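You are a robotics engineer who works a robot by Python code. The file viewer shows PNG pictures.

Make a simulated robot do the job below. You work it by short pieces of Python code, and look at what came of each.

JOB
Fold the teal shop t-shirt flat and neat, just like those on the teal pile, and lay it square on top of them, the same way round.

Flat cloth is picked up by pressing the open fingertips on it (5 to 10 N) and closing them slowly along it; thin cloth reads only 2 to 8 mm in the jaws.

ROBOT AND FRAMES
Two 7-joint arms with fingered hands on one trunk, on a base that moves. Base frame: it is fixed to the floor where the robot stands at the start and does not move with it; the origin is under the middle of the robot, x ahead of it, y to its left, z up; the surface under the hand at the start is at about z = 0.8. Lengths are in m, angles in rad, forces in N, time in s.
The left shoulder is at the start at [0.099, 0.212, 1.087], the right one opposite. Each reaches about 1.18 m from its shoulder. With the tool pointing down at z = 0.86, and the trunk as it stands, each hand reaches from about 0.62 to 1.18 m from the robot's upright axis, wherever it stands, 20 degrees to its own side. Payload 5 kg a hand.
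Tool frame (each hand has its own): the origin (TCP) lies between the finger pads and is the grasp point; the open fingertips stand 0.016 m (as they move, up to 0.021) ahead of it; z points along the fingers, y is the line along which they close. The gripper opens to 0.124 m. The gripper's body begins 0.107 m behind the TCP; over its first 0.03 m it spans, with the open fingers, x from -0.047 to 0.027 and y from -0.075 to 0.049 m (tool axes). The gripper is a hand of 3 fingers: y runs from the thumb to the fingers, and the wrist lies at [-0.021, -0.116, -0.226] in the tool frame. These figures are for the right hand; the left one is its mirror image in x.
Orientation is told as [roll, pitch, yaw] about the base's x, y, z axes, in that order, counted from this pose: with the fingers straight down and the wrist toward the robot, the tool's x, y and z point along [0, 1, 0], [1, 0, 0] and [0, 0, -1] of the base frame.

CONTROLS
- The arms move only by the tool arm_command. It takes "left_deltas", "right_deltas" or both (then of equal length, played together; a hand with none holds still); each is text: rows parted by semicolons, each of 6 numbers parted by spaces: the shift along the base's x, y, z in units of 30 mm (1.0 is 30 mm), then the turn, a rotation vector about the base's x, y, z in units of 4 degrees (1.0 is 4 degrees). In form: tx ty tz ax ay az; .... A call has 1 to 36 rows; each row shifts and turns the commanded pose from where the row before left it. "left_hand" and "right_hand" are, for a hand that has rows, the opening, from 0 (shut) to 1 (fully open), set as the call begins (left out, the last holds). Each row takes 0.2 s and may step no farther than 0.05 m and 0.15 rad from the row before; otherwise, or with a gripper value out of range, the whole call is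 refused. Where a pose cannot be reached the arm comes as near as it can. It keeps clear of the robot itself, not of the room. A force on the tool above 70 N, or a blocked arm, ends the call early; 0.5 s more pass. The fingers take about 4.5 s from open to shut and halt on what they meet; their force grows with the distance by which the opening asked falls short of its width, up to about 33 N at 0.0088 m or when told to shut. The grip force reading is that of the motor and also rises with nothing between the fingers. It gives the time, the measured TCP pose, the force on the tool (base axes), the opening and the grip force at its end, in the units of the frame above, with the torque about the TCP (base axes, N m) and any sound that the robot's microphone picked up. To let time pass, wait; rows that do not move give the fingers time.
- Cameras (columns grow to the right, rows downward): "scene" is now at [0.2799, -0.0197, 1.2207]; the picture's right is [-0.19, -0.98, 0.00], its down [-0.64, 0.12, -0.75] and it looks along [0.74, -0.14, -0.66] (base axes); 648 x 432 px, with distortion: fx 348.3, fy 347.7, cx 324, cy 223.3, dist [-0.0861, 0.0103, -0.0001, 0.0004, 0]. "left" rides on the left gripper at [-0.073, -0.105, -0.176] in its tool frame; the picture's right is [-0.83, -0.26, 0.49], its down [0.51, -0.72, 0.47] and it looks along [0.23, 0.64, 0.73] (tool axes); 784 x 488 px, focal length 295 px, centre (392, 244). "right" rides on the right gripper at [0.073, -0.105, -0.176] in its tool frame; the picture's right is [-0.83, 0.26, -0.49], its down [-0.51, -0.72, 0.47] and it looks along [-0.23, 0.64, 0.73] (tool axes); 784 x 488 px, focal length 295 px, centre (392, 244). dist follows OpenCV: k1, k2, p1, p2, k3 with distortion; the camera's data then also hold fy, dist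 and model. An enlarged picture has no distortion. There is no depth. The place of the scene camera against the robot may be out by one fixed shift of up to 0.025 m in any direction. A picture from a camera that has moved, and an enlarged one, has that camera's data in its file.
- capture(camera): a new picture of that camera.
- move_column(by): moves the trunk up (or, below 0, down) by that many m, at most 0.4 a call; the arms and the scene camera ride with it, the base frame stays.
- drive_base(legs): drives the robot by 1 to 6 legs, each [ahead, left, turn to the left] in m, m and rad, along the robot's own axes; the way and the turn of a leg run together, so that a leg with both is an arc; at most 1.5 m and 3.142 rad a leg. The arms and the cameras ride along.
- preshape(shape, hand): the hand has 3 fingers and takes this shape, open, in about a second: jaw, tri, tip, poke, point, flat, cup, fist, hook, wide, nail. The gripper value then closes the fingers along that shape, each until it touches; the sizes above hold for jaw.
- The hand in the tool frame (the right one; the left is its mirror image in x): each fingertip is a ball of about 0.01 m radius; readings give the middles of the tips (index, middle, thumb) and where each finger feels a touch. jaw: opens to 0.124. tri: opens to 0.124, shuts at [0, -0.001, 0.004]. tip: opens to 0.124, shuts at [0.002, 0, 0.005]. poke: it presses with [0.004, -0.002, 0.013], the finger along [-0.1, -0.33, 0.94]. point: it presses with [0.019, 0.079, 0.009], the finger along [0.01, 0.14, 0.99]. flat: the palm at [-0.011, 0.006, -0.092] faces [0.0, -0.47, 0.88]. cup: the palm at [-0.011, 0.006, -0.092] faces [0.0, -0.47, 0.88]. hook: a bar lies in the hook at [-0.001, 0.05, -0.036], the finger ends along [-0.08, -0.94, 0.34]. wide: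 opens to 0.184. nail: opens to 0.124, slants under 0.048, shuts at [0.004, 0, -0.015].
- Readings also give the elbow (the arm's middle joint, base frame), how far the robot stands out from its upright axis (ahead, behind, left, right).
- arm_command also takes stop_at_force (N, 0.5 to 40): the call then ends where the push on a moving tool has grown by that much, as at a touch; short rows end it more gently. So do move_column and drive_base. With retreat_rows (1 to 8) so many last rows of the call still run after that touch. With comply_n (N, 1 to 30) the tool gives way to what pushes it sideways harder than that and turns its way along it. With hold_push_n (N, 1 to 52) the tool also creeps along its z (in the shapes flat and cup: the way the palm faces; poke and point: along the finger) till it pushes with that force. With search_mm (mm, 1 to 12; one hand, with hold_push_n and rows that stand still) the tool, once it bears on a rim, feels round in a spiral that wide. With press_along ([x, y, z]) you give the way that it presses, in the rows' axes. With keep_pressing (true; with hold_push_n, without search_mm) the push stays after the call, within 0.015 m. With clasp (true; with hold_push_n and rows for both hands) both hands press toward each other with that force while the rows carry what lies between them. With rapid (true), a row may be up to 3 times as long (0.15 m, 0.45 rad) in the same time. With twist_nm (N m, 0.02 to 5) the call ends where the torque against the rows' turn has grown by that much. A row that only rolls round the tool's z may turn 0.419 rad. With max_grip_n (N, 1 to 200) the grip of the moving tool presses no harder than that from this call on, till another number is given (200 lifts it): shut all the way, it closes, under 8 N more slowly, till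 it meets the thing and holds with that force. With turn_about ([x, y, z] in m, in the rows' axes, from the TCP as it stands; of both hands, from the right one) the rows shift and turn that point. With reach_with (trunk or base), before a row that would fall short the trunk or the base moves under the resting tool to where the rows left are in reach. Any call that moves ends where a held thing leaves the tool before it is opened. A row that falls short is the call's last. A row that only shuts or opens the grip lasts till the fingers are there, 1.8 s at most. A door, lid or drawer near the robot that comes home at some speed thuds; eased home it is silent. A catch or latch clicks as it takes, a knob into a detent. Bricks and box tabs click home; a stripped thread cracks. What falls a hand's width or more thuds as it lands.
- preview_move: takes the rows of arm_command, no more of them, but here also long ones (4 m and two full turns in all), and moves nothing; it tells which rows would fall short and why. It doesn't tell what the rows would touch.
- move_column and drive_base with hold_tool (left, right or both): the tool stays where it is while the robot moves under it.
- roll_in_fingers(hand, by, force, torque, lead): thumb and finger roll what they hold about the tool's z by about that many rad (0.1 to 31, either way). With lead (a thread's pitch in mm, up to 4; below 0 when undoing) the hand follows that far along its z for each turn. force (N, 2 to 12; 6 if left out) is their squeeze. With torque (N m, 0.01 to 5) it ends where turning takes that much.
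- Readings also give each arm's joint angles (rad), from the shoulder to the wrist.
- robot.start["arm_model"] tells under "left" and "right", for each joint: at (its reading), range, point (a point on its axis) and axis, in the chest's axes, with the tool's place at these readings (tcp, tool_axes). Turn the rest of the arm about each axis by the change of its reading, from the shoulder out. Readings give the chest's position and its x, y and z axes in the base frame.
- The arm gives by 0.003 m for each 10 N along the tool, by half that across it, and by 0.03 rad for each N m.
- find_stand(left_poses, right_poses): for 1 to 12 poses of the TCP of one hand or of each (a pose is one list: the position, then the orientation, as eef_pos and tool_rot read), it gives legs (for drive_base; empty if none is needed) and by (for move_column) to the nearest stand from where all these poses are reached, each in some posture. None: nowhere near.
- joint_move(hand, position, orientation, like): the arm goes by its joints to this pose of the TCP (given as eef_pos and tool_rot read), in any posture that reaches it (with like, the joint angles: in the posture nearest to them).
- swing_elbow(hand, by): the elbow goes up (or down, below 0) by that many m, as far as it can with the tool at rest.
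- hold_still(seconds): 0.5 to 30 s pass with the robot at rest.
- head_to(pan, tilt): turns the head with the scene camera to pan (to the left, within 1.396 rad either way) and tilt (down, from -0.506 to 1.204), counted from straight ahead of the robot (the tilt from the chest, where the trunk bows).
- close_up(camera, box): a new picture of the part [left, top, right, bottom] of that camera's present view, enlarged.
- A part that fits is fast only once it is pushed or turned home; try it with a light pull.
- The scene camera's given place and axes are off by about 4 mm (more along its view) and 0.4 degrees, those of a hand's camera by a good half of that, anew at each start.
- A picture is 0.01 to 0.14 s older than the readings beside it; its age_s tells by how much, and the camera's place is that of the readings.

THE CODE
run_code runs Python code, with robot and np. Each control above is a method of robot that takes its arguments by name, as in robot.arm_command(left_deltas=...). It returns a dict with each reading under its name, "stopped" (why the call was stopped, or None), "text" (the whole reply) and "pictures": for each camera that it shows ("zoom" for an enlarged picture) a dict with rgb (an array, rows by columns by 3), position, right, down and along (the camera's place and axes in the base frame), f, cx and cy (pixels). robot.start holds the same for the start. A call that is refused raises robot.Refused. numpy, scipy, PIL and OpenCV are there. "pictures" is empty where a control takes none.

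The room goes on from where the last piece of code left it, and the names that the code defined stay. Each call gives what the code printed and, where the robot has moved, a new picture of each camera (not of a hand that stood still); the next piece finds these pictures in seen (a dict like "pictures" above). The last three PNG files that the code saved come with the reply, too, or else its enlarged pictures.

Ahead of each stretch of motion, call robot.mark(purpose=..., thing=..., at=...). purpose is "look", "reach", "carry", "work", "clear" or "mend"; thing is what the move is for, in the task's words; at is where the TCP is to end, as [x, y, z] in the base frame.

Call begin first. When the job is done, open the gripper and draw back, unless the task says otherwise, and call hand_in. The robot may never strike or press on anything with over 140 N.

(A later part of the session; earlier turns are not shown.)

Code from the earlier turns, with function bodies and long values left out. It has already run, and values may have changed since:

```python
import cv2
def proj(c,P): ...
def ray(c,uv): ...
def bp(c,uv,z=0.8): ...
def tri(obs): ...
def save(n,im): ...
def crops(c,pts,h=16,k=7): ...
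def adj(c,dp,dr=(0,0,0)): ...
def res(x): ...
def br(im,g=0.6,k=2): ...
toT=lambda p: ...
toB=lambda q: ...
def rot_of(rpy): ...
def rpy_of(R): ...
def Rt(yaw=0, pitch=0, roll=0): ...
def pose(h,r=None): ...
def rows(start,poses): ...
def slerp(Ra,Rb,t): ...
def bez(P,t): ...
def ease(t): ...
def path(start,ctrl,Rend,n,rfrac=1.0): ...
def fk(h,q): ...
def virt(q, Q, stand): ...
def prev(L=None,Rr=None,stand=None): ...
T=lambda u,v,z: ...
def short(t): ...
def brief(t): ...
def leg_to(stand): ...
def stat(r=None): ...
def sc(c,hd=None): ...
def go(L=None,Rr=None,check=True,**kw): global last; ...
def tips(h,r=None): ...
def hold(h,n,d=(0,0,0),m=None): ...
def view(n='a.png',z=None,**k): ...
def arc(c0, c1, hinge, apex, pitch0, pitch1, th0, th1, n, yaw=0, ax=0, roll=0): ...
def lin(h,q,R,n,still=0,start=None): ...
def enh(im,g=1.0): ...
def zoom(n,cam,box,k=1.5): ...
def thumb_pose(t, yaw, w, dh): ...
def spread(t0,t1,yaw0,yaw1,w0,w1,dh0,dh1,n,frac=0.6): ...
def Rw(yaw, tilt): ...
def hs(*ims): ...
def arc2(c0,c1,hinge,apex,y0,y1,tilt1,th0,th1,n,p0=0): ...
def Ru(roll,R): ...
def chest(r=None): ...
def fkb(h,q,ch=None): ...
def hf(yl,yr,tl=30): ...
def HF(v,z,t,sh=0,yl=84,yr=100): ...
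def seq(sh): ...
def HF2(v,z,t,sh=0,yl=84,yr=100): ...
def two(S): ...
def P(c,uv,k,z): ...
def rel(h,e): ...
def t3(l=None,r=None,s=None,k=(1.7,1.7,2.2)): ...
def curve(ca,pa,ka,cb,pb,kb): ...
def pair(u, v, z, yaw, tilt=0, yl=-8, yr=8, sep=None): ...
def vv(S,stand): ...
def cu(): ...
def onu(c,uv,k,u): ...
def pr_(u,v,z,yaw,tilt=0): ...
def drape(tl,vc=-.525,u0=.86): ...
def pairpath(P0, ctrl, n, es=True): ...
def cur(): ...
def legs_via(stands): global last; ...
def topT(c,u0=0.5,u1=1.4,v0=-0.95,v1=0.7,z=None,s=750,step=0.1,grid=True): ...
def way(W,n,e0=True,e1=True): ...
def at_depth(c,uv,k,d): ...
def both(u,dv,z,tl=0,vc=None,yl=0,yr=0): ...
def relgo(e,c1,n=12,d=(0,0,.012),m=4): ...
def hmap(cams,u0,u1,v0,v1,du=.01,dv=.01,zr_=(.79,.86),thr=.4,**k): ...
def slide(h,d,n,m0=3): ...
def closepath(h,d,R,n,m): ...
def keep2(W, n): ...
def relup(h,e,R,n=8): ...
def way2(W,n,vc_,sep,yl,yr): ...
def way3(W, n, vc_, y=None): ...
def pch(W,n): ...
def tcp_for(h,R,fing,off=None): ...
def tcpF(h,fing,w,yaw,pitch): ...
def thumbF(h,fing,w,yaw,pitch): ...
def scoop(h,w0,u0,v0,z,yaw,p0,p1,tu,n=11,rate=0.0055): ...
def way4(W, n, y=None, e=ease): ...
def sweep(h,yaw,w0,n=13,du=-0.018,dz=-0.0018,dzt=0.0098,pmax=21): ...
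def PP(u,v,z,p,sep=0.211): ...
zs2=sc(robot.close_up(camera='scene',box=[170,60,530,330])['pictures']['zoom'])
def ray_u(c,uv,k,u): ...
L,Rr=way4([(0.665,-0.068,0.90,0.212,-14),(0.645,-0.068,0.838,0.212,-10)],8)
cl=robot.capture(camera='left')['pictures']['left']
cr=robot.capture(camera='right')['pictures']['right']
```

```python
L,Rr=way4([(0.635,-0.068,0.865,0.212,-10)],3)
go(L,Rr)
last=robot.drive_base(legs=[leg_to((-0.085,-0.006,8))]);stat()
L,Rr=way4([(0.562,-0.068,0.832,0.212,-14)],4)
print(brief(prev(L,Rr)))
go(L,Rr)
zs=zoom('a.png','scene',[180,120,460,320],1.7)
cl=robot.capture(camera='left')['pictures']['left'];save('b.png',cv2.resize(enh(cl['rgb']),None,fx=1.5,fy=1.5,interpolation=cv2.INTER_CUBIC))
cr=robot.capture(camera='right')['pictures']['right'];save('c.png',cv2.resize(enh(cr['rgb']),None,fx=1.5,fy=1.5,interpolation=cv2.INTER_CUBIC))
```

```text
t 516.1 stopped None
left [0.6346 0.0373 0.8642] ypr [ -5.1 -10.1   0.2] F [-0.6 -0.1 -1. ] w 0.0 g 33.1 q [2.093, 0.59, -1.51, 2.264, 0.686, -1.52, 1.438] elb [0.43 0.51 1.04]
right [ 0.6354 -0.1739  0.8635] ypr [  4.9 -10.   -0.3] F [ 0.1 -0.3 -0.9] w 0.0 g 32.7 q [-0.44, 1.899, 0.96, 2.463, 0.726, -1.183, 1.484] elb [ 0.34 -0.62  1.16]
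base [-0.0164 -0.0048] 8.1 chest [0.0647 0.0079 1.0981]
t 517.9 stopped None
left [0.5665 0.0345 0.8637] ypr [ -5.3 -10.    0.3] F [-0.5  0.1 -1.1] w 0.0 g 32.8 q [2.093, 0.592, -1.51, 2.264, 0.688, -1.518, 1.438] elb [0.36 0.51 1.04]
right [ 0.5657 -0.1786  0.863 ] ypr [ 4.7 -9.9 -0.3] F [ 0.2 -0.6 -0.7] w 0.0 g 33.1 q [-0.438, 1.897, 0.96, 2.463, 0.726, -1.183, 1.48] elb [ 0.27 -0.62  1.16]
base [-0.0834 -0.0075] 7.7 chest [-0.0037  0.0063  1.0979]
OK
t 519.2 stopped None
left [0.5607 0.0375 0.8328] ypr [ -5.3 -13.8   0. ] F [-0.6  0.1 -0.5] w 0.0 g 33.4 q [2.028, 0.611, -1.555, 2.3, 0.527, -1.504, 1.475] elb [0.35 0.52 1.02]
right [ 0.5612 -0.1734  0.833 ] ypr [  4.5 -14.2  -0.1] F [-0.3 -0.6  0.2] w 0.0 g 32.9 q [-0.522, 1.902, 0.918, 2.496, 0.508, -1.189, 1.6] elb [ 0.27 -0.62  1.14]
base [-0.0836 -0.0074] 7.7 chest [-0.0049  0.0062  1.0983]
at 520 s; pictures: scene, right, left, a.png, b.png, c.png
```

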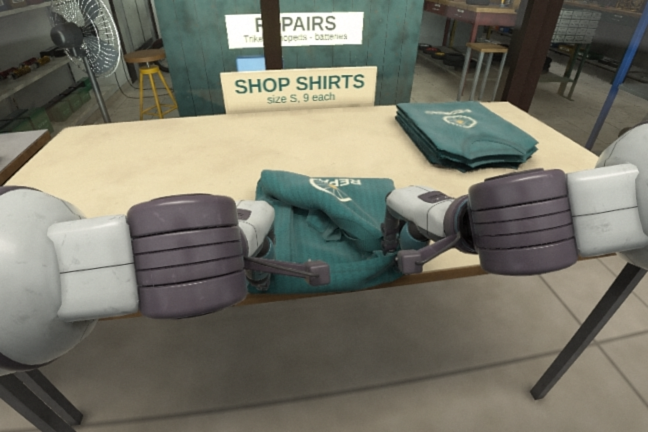

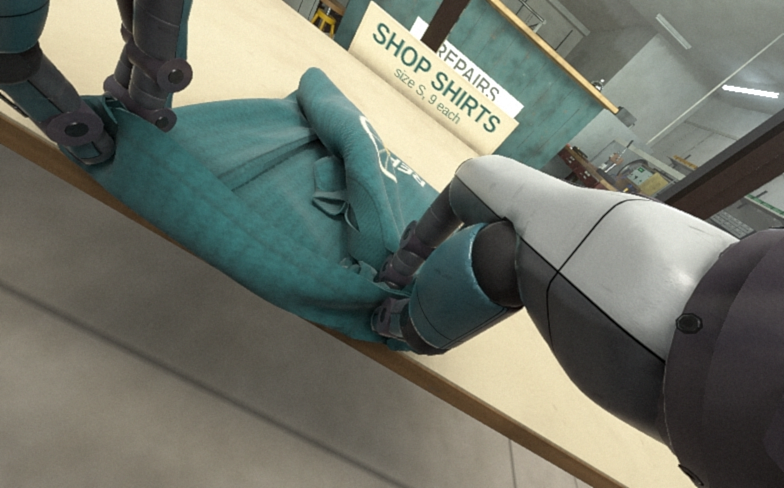

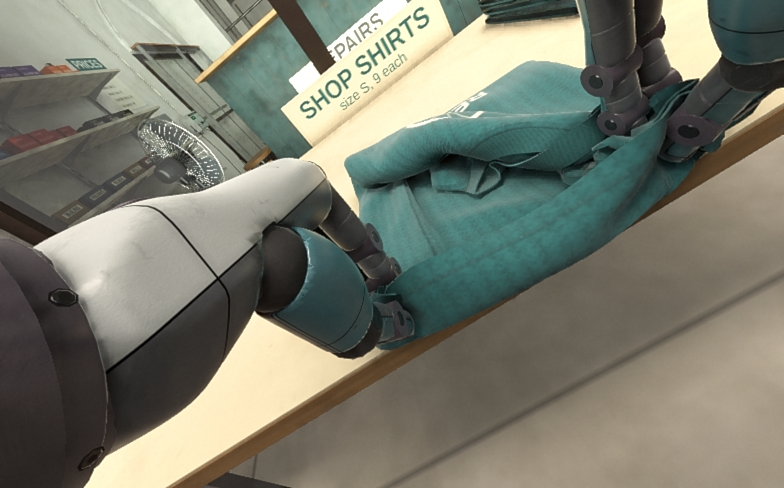

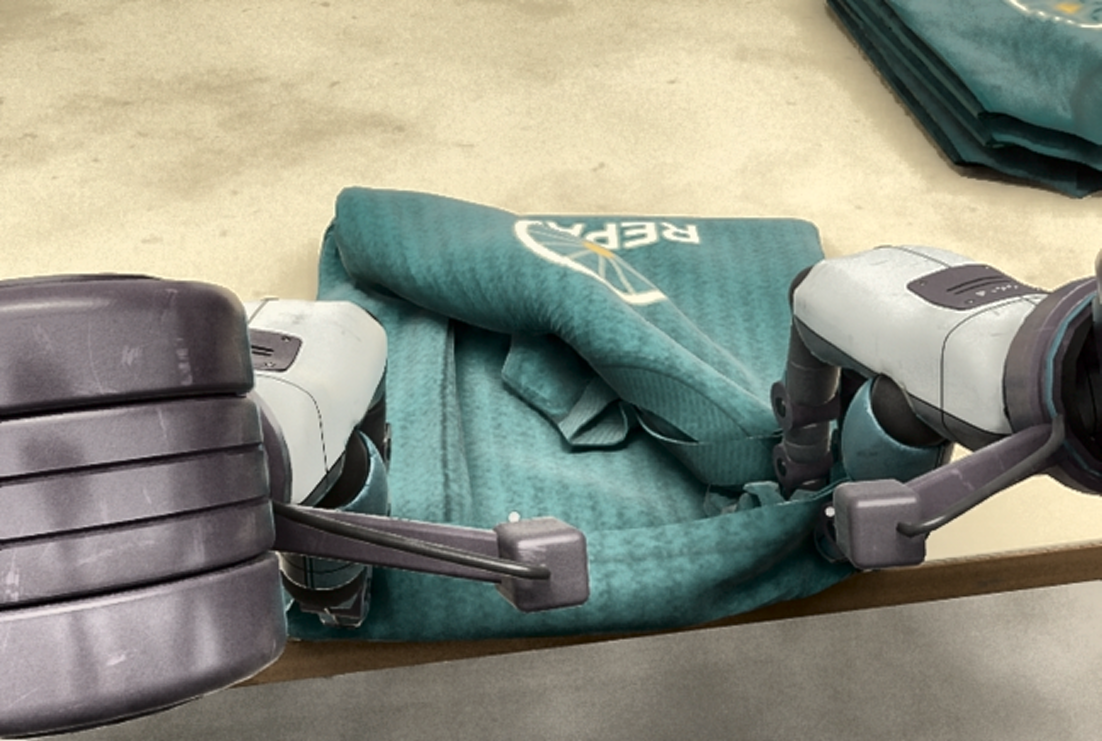

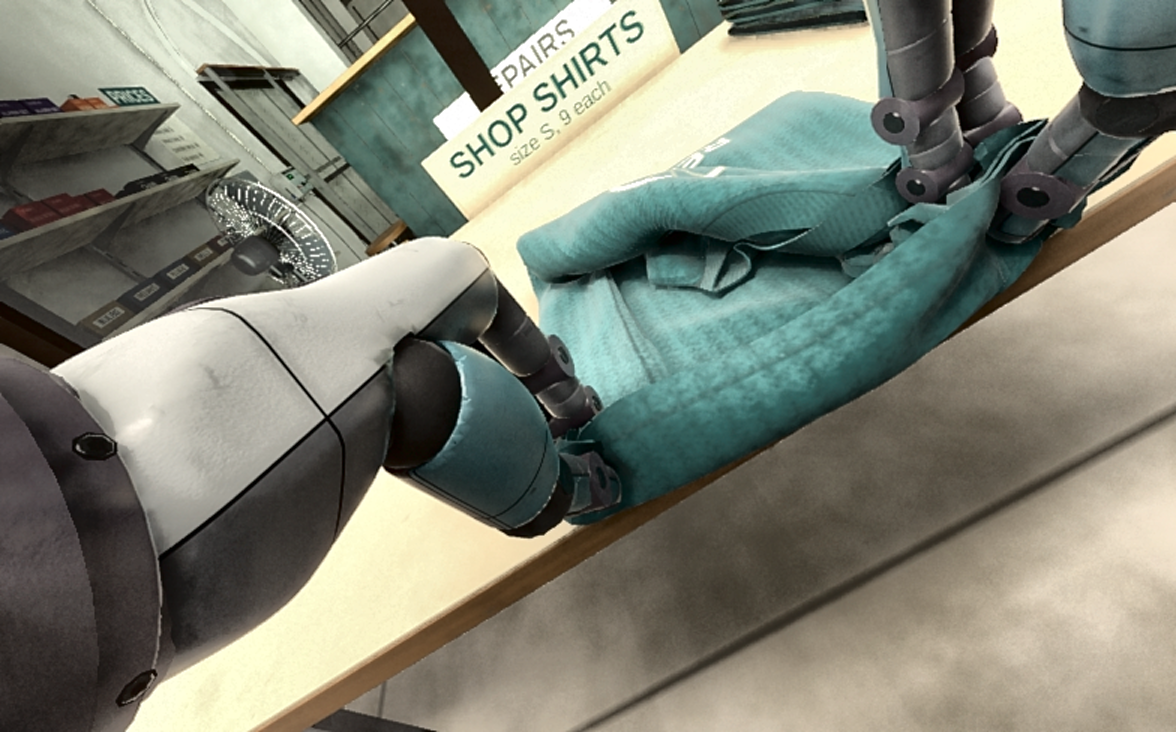

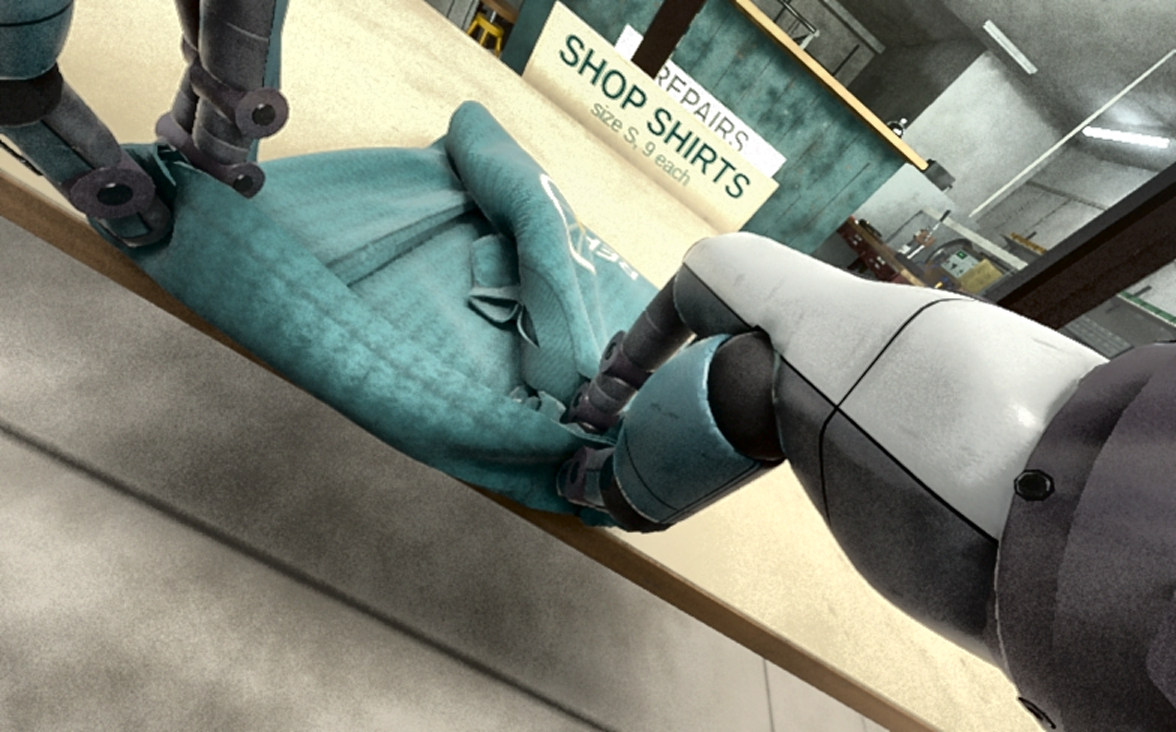

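```python
last=robot.drive_base(legs=[leg_to((-0.145,-0.006,8))]);stat()
L,Rr=way4([(0.497,-0.068,0.812,0.212,-14)],3)
go(L,Rr)
robot.mark(purpose='clear',thing='near end of the teal t-shirt',at=list(map(float,T(0.50,-0.174,0.83))))
L,Rr=way4([(0.497,-0.068,0.83,0.212,-10)],8)
go(L,Rr,left_hand=0.036/0.124,right_hand=0.036/0.124)
zs=zoom('a.png','scene',[180,120,460,340],1.7)
cl=robot.capture(camera='left')['pictures']['left'];save('b.png',cv2.resize(enh(cl['rgb']),None,fx=1.5,fy=1.5,interpolation=cv2.INTER_CUBIC))
cr=robot.capture(camera='right')['pictures']['right'];save('c.png',cv2.resize(enh(cr['rgb']),None,fx=1.5,fy=1.5,interpolation=cv2.INTER_CUBIC))
```

```text
t 521.6 stopped None
left [0.5015 0.0426 0.8317] ypr [ -5.1 -14.1  -0. ] F [-0.3  0.1 -1. ] w 0.0 g 33.0 q [2.039, 0.611, -1.567, 2.302, 0.522, -1.499, 1.485] elb [0.29 0.52 1.02]
right [ 0.5028 -0.1686  0.8317] ypr [  4.8 -14.1  -0.1] F [ 0.  -0.3 -0.8] w 0.0 g 33.0 q [-0.52, 1.902, 0.918, 2.496, 0.51, -1.189, 1.6] elb [ 0.22 -0.61  1.14]
base [-0.1481 -0.0002] 8.0 chest [-0.064   0.0086  1.0975]
t 522.9 stopped None
left [0.4963 0.0384 0.8129] ypr [ -5.1 -14.2   0. ] F [-0.4  0.1 -0.8] w 0.0 g 32.4 q [2.005, 0.602, -1.587, 2.3, 0.476, -1.503, 1.496] elb [0.29 0.52 1.  ]
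right [ 0.4958 -0.1745  0.8128] ypr [  4.8 -14.2  -0.1] F [ 0.  -0.3 -0.4] w 0.0 g 32.4 q [-0.553, 1.888, 0.89, 2.499, 0.445, -1.178, 1.62] elb [ 0.21 -0.62  1.13]
base [-0.1484 -0.0003] 8.0 chest [-0.065   0.0088  1.0977]
t 525.1 stopped None
left [0.4974 0.0375 0.8298] ypr [ -5.1 -10.1   0.2] F [-0.5  0.  -0.7] w 0.0367 g 0.1 q [2.046, 0.592, -1.55, 2.274, 0.613, -1.508, 1.463] elb [0.3  0.51 1.02]
right [ 0.4974 -0.1738  0.8299] ypr [  4.6 -10.    0.3] F [-0.3 -0.4 -0.5] w 0.0372 g 0.0 q [-0.489, 1.897, 0.911, 2.475, 0.62, -1.162, 1.548] elb [ 0.21 -0.61  1.14]
base [-0.1484 -0.0003] 8.0 chest [-0.0651  0.0087  1.0982]
at 527 s; pictures: scene, right, left, a.png, b.png, c.png
```

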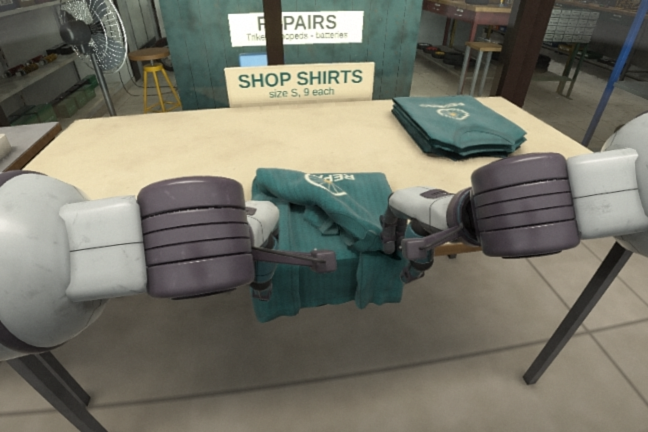

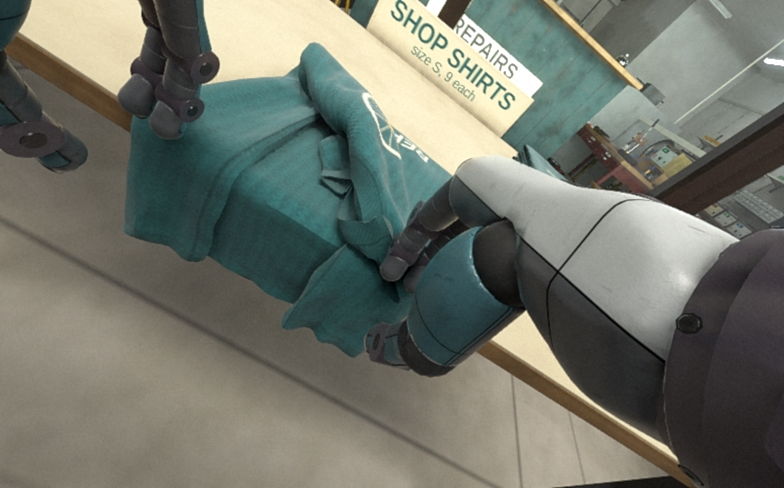

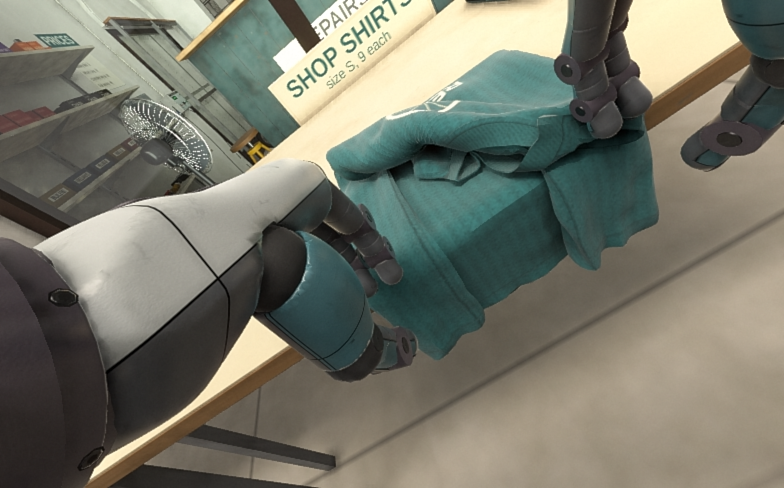

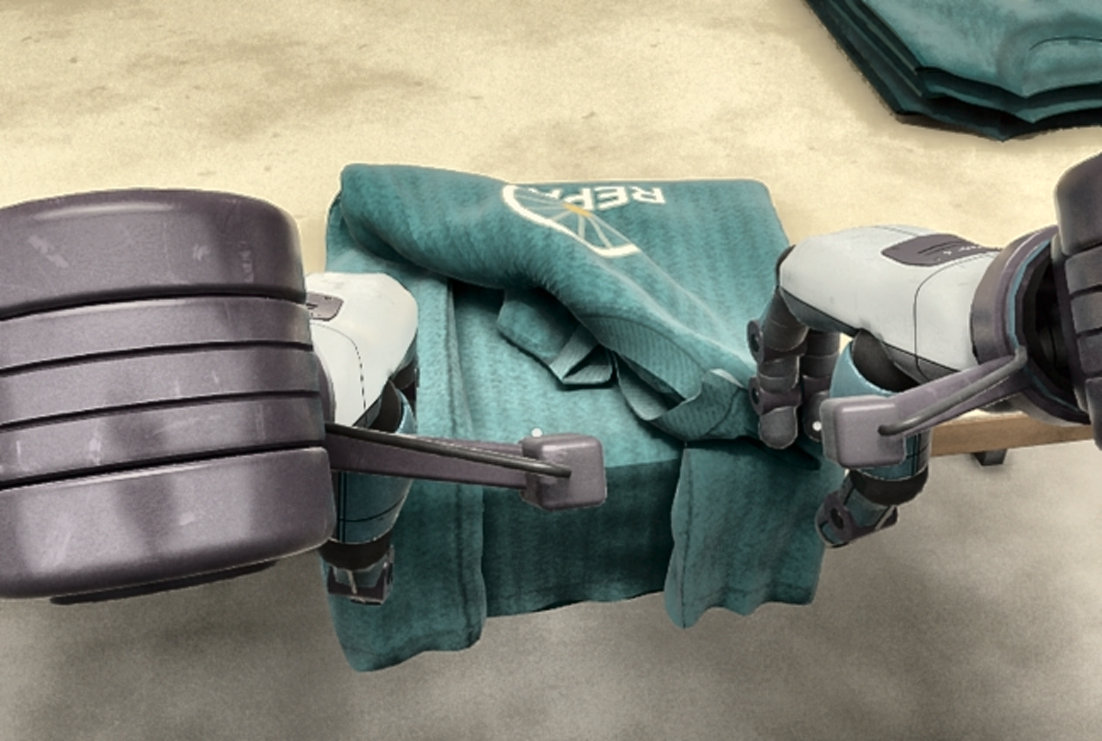

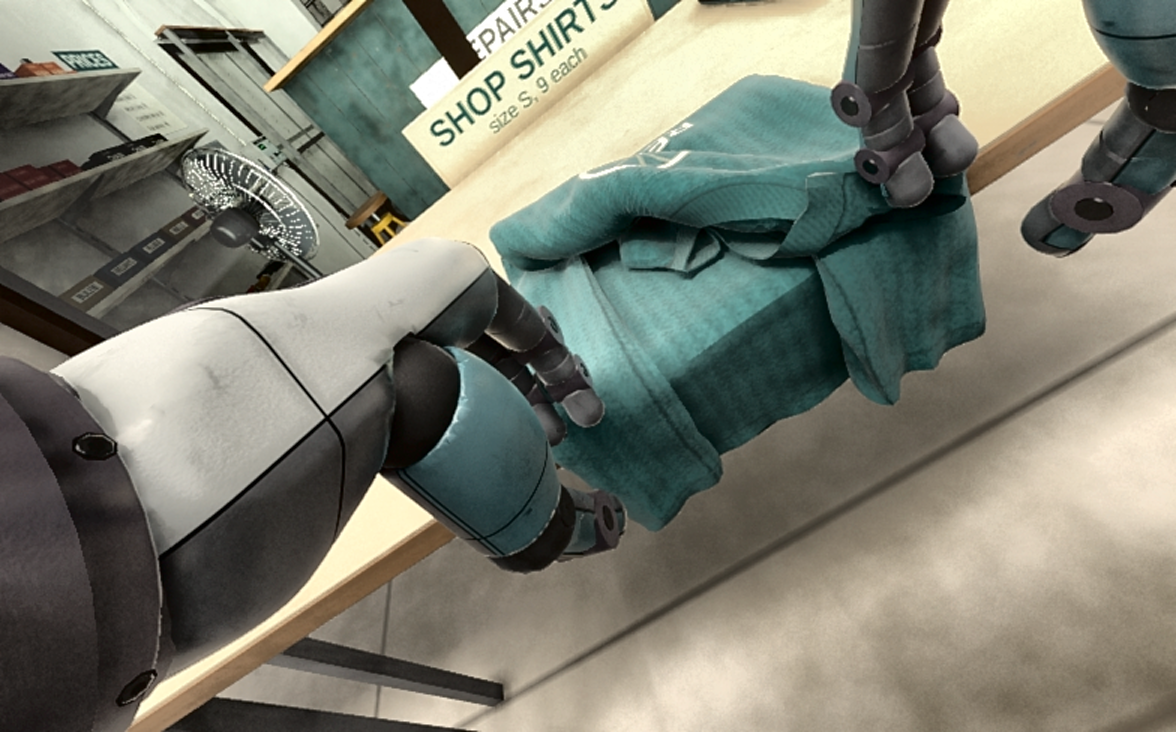

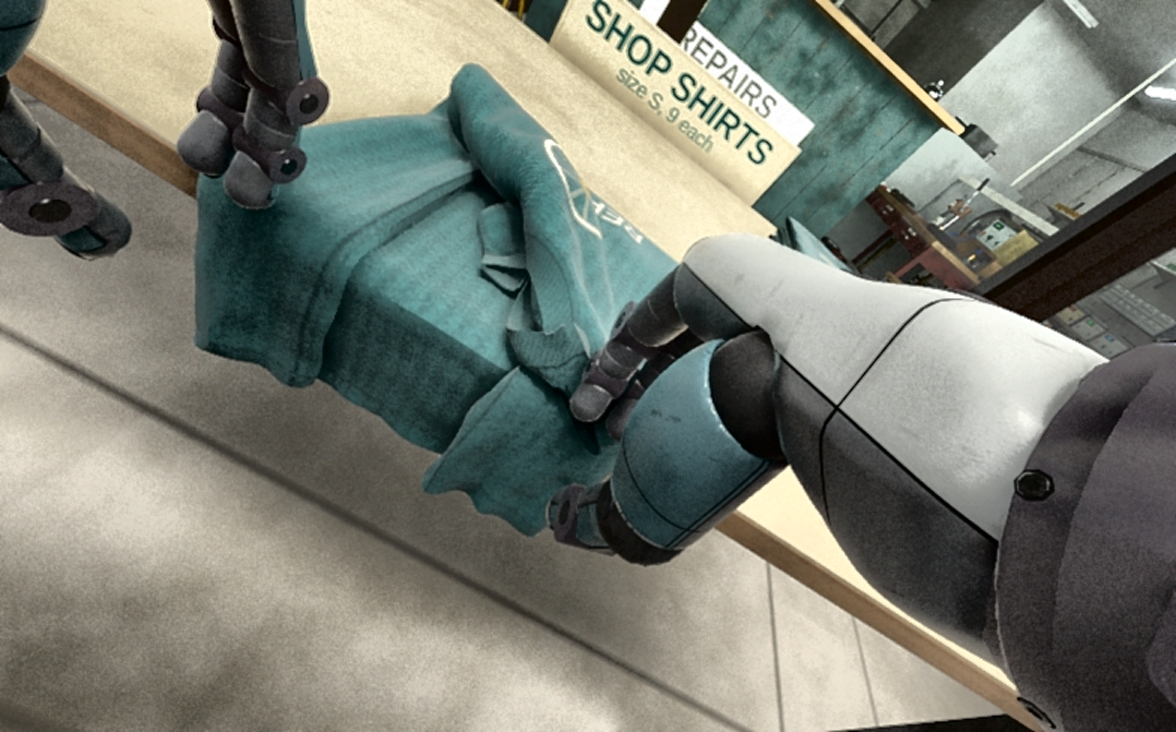

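```python
stat()
zs=zoom('s.png','scene',[150,120,450,400],2.2)
zl=zoom('l.png','left',[100,40,684,440],1.7)
zr=zoom('r.png','right',[100,40,684,440],1.7)
print(zs['rgb'].shape,zl['rgb'].shape)
```

```text
t 525.1 stopped None
left [0.4974 0.0375 0.8298] ypr [ -5.1 -10.1   0.2] F [-0.5  0.  -0.7] w 0.0367 g 0.1 q [2.046, 0.592, -1.55, 2.274, 0.613, -1.508, 1.463] elb [0.3  0.51 1.02]
right [ 0.4974 -0.1738  0.8299] ypr [  4.6 -10.    0.3] F [-0.3 -0.4 -0.5] w 0.0372 g 0.0 q [-0.489, 1.897, 0.911, 2.475, 0.62, -1.162, 1.548] elb [ 0.21 -0.61  1.14]
base [-0.1484 -0.0003] 8.0 chest [-0.0651  0.0087  1.0982]
(436, 648, 3) (488, 784, 3)
at 528 s; pictures: s.png, l.png, r.png
```

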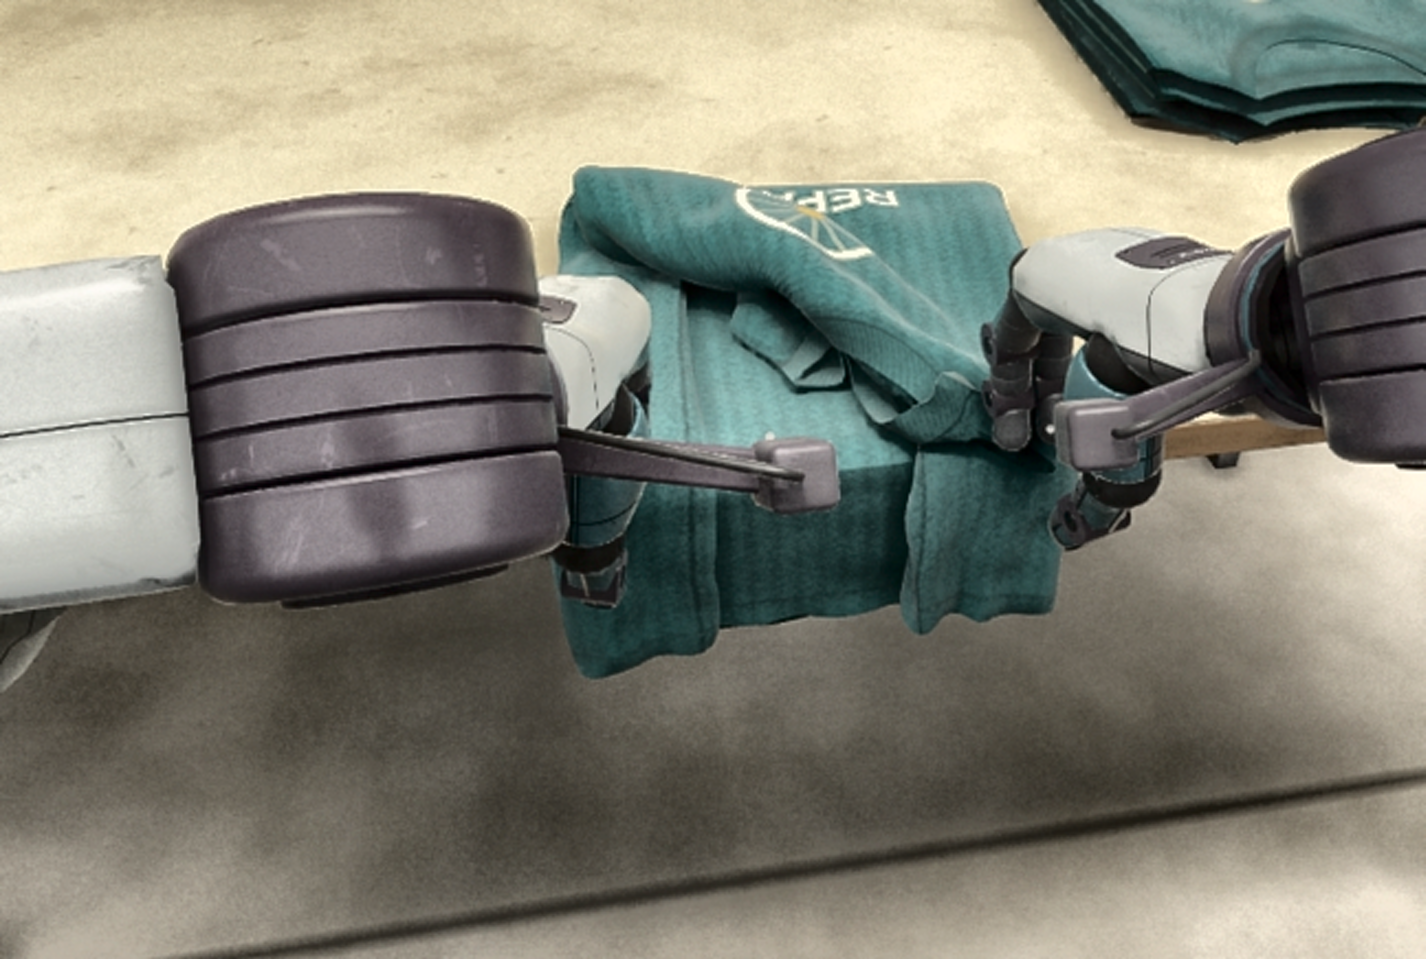

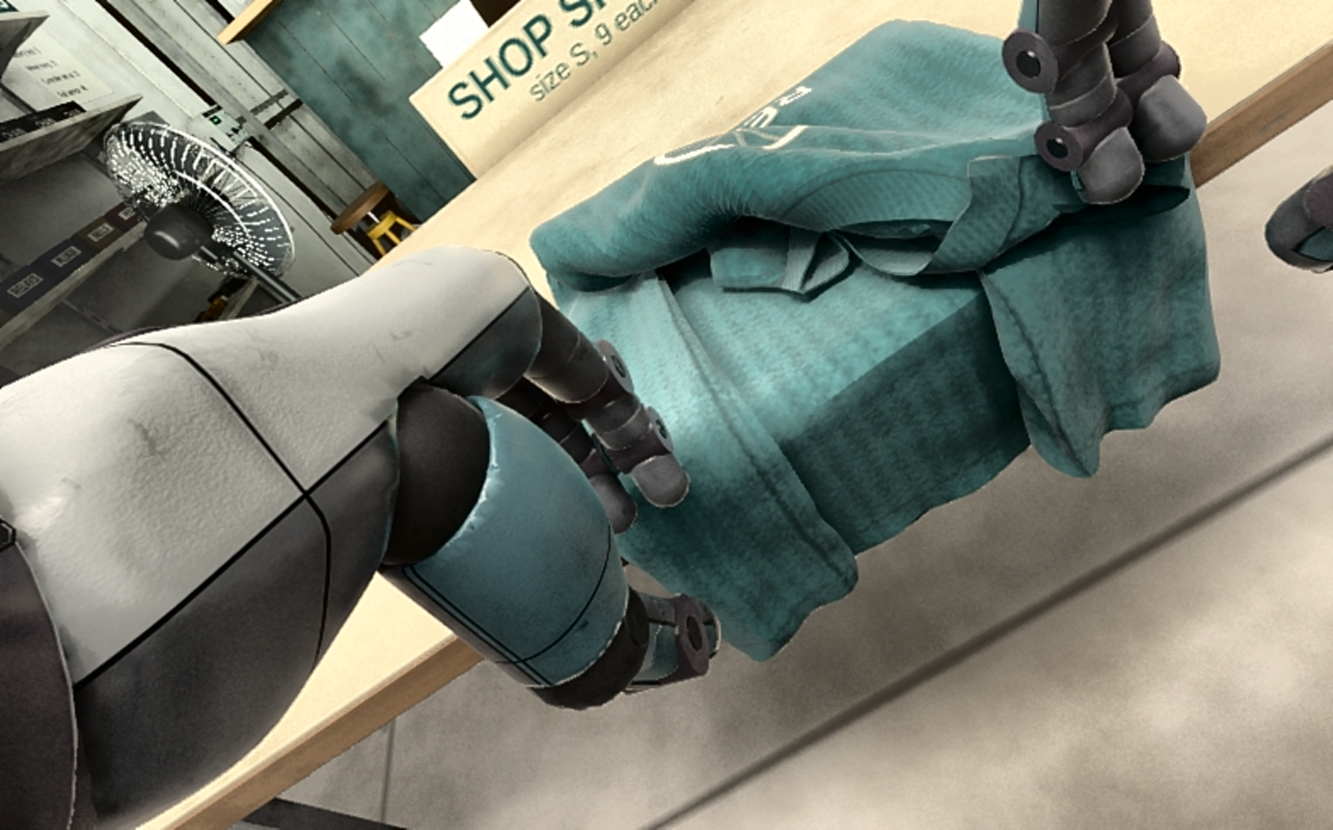

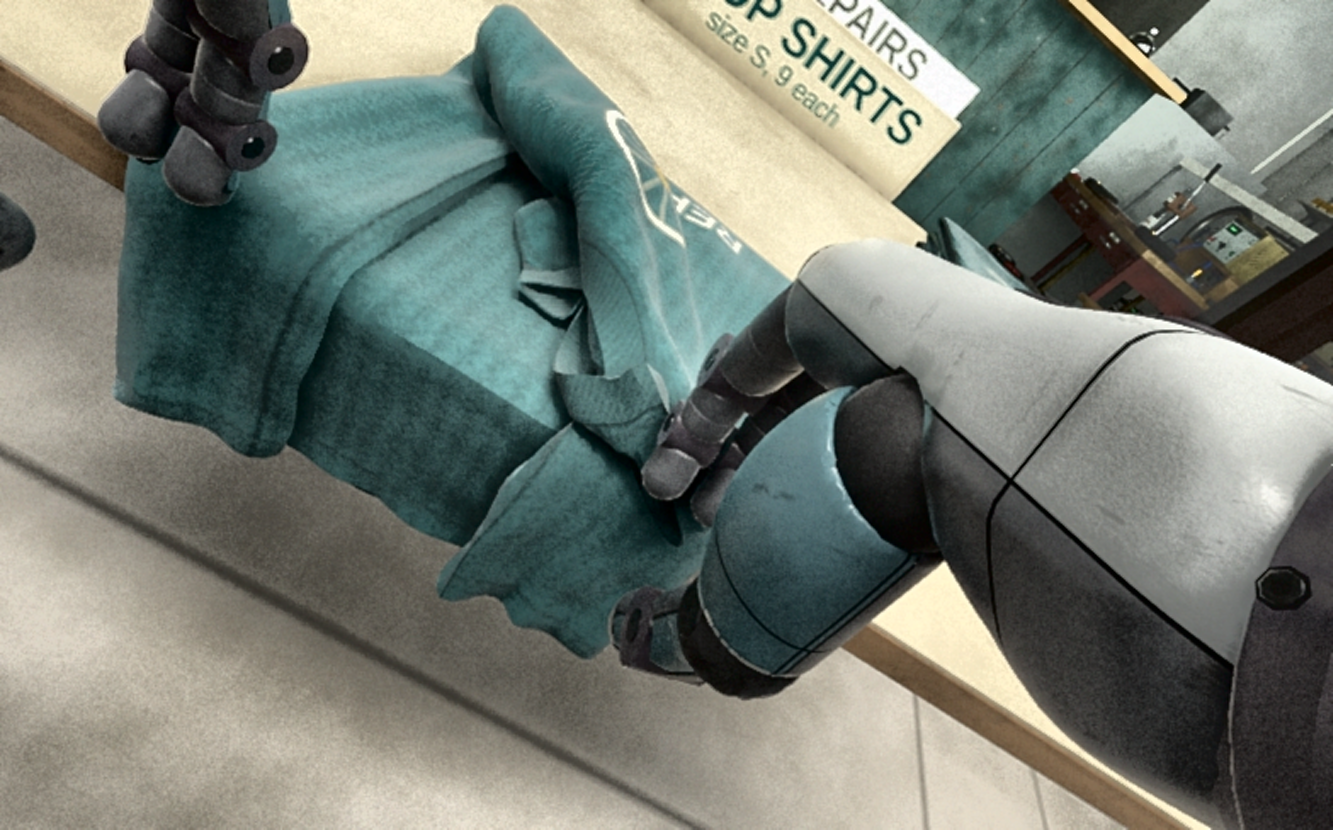

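```python
zs=zoom('s.png','scene',[255,140,385,240],2.2)
zl=zoom('l.png','left',[330,70,630,240],1.7)
zr=zoom('r.png','right',[270,60,470,290],1.7)
```

```text
at 528 s; pictures: s.png, l.png, r.png
```

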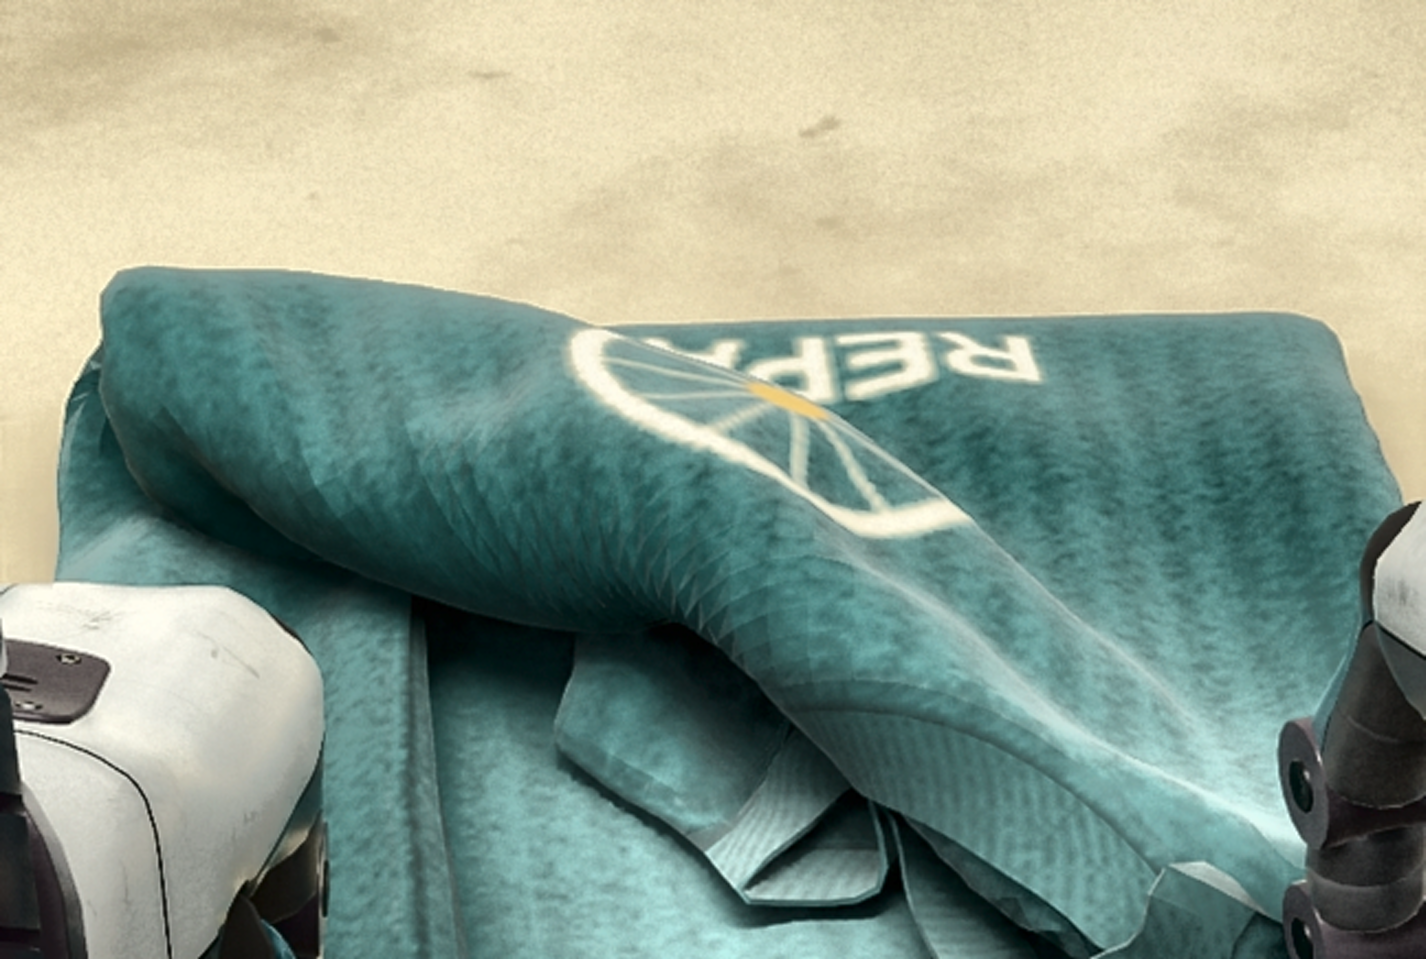

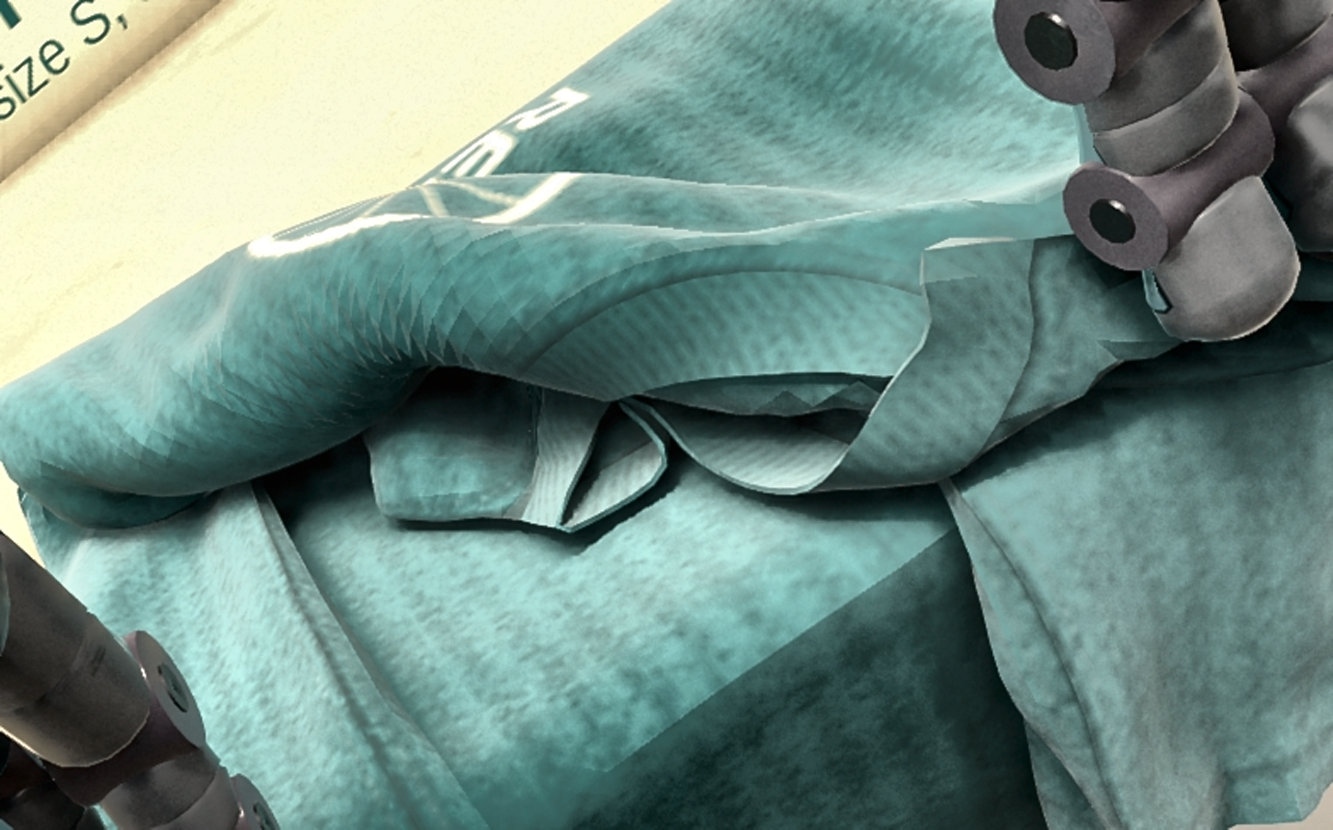

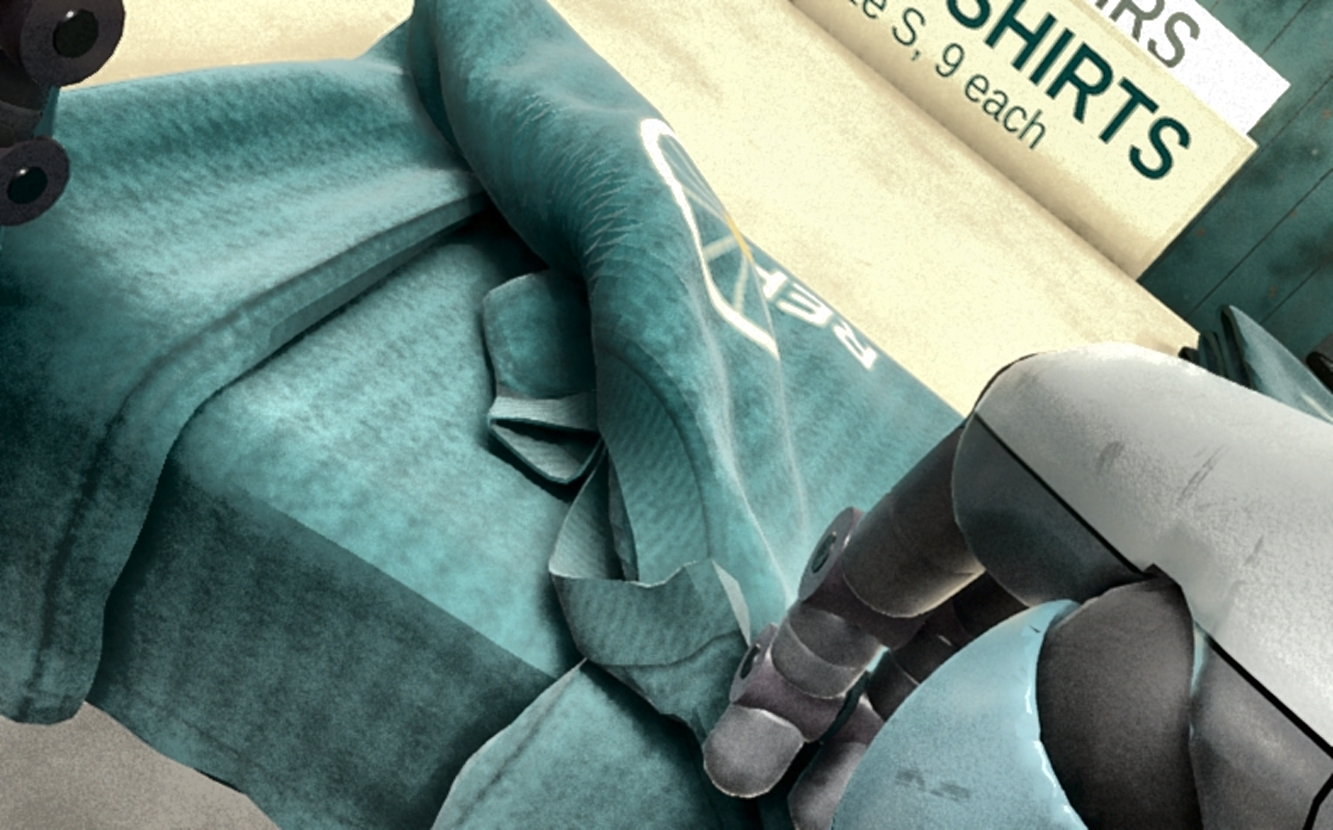

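```python
print('L neck tip',t3((567,530),(490,420),(745,902)))
print('L rib outer',t3((528,508),(492,398),(700,845)))
print('L corner',t3((388,517),(483,298),(557,745)))
print('back collar bend',t3((665,460),(570,482),(885,895)))
print('R neck tip',t3((925,250),(712,560),(1165,868)))
print('hub',t3((430,185),(735,228),(785,398)))
print('front collar L',t3((525,372),(600,365),(790,715)))
zs=zoom('s.png','scene',[320,190,420,270],2.2)
zl=zoom('l.png','left',[500,80,660,200],1.7)
zr=zoom('r.png','right',[320,200,440,300],1.7)
```

```text
L neck tip (array([ 0.6138, -0.0655,  0.802 ]), array([0.0013, 0.0019, 0.0025]))
L rib outer (array([ 0.6305, -0.0609,  0.8009]), array([0.0019, 0.0013, 0.0011]))
L corner (array([ 0.6706, -0.0355,  0.8   ]), array([0.0013, 0.0018, 0.0018]))
back collar bend (array([ 0.6164, -0.0932,  0.7988]), array([0.0023, 0.0014, 0.0031]))
R neck tip (array([ 0.5669, -0.1345,  0.8392]), array([0.0013, 0.0014, 0.0024]))
hub (array([ 0.7056, -0.0897,  0.8545]), array([0.0025, 0.002 , 0.0012]))
front collar L (array([ 0.6465, -0.0801,  0.8211]), array([0.003 , 0.0013, 0.0024]))
at 528 s; pictures: s.png, l.png, r.png
```

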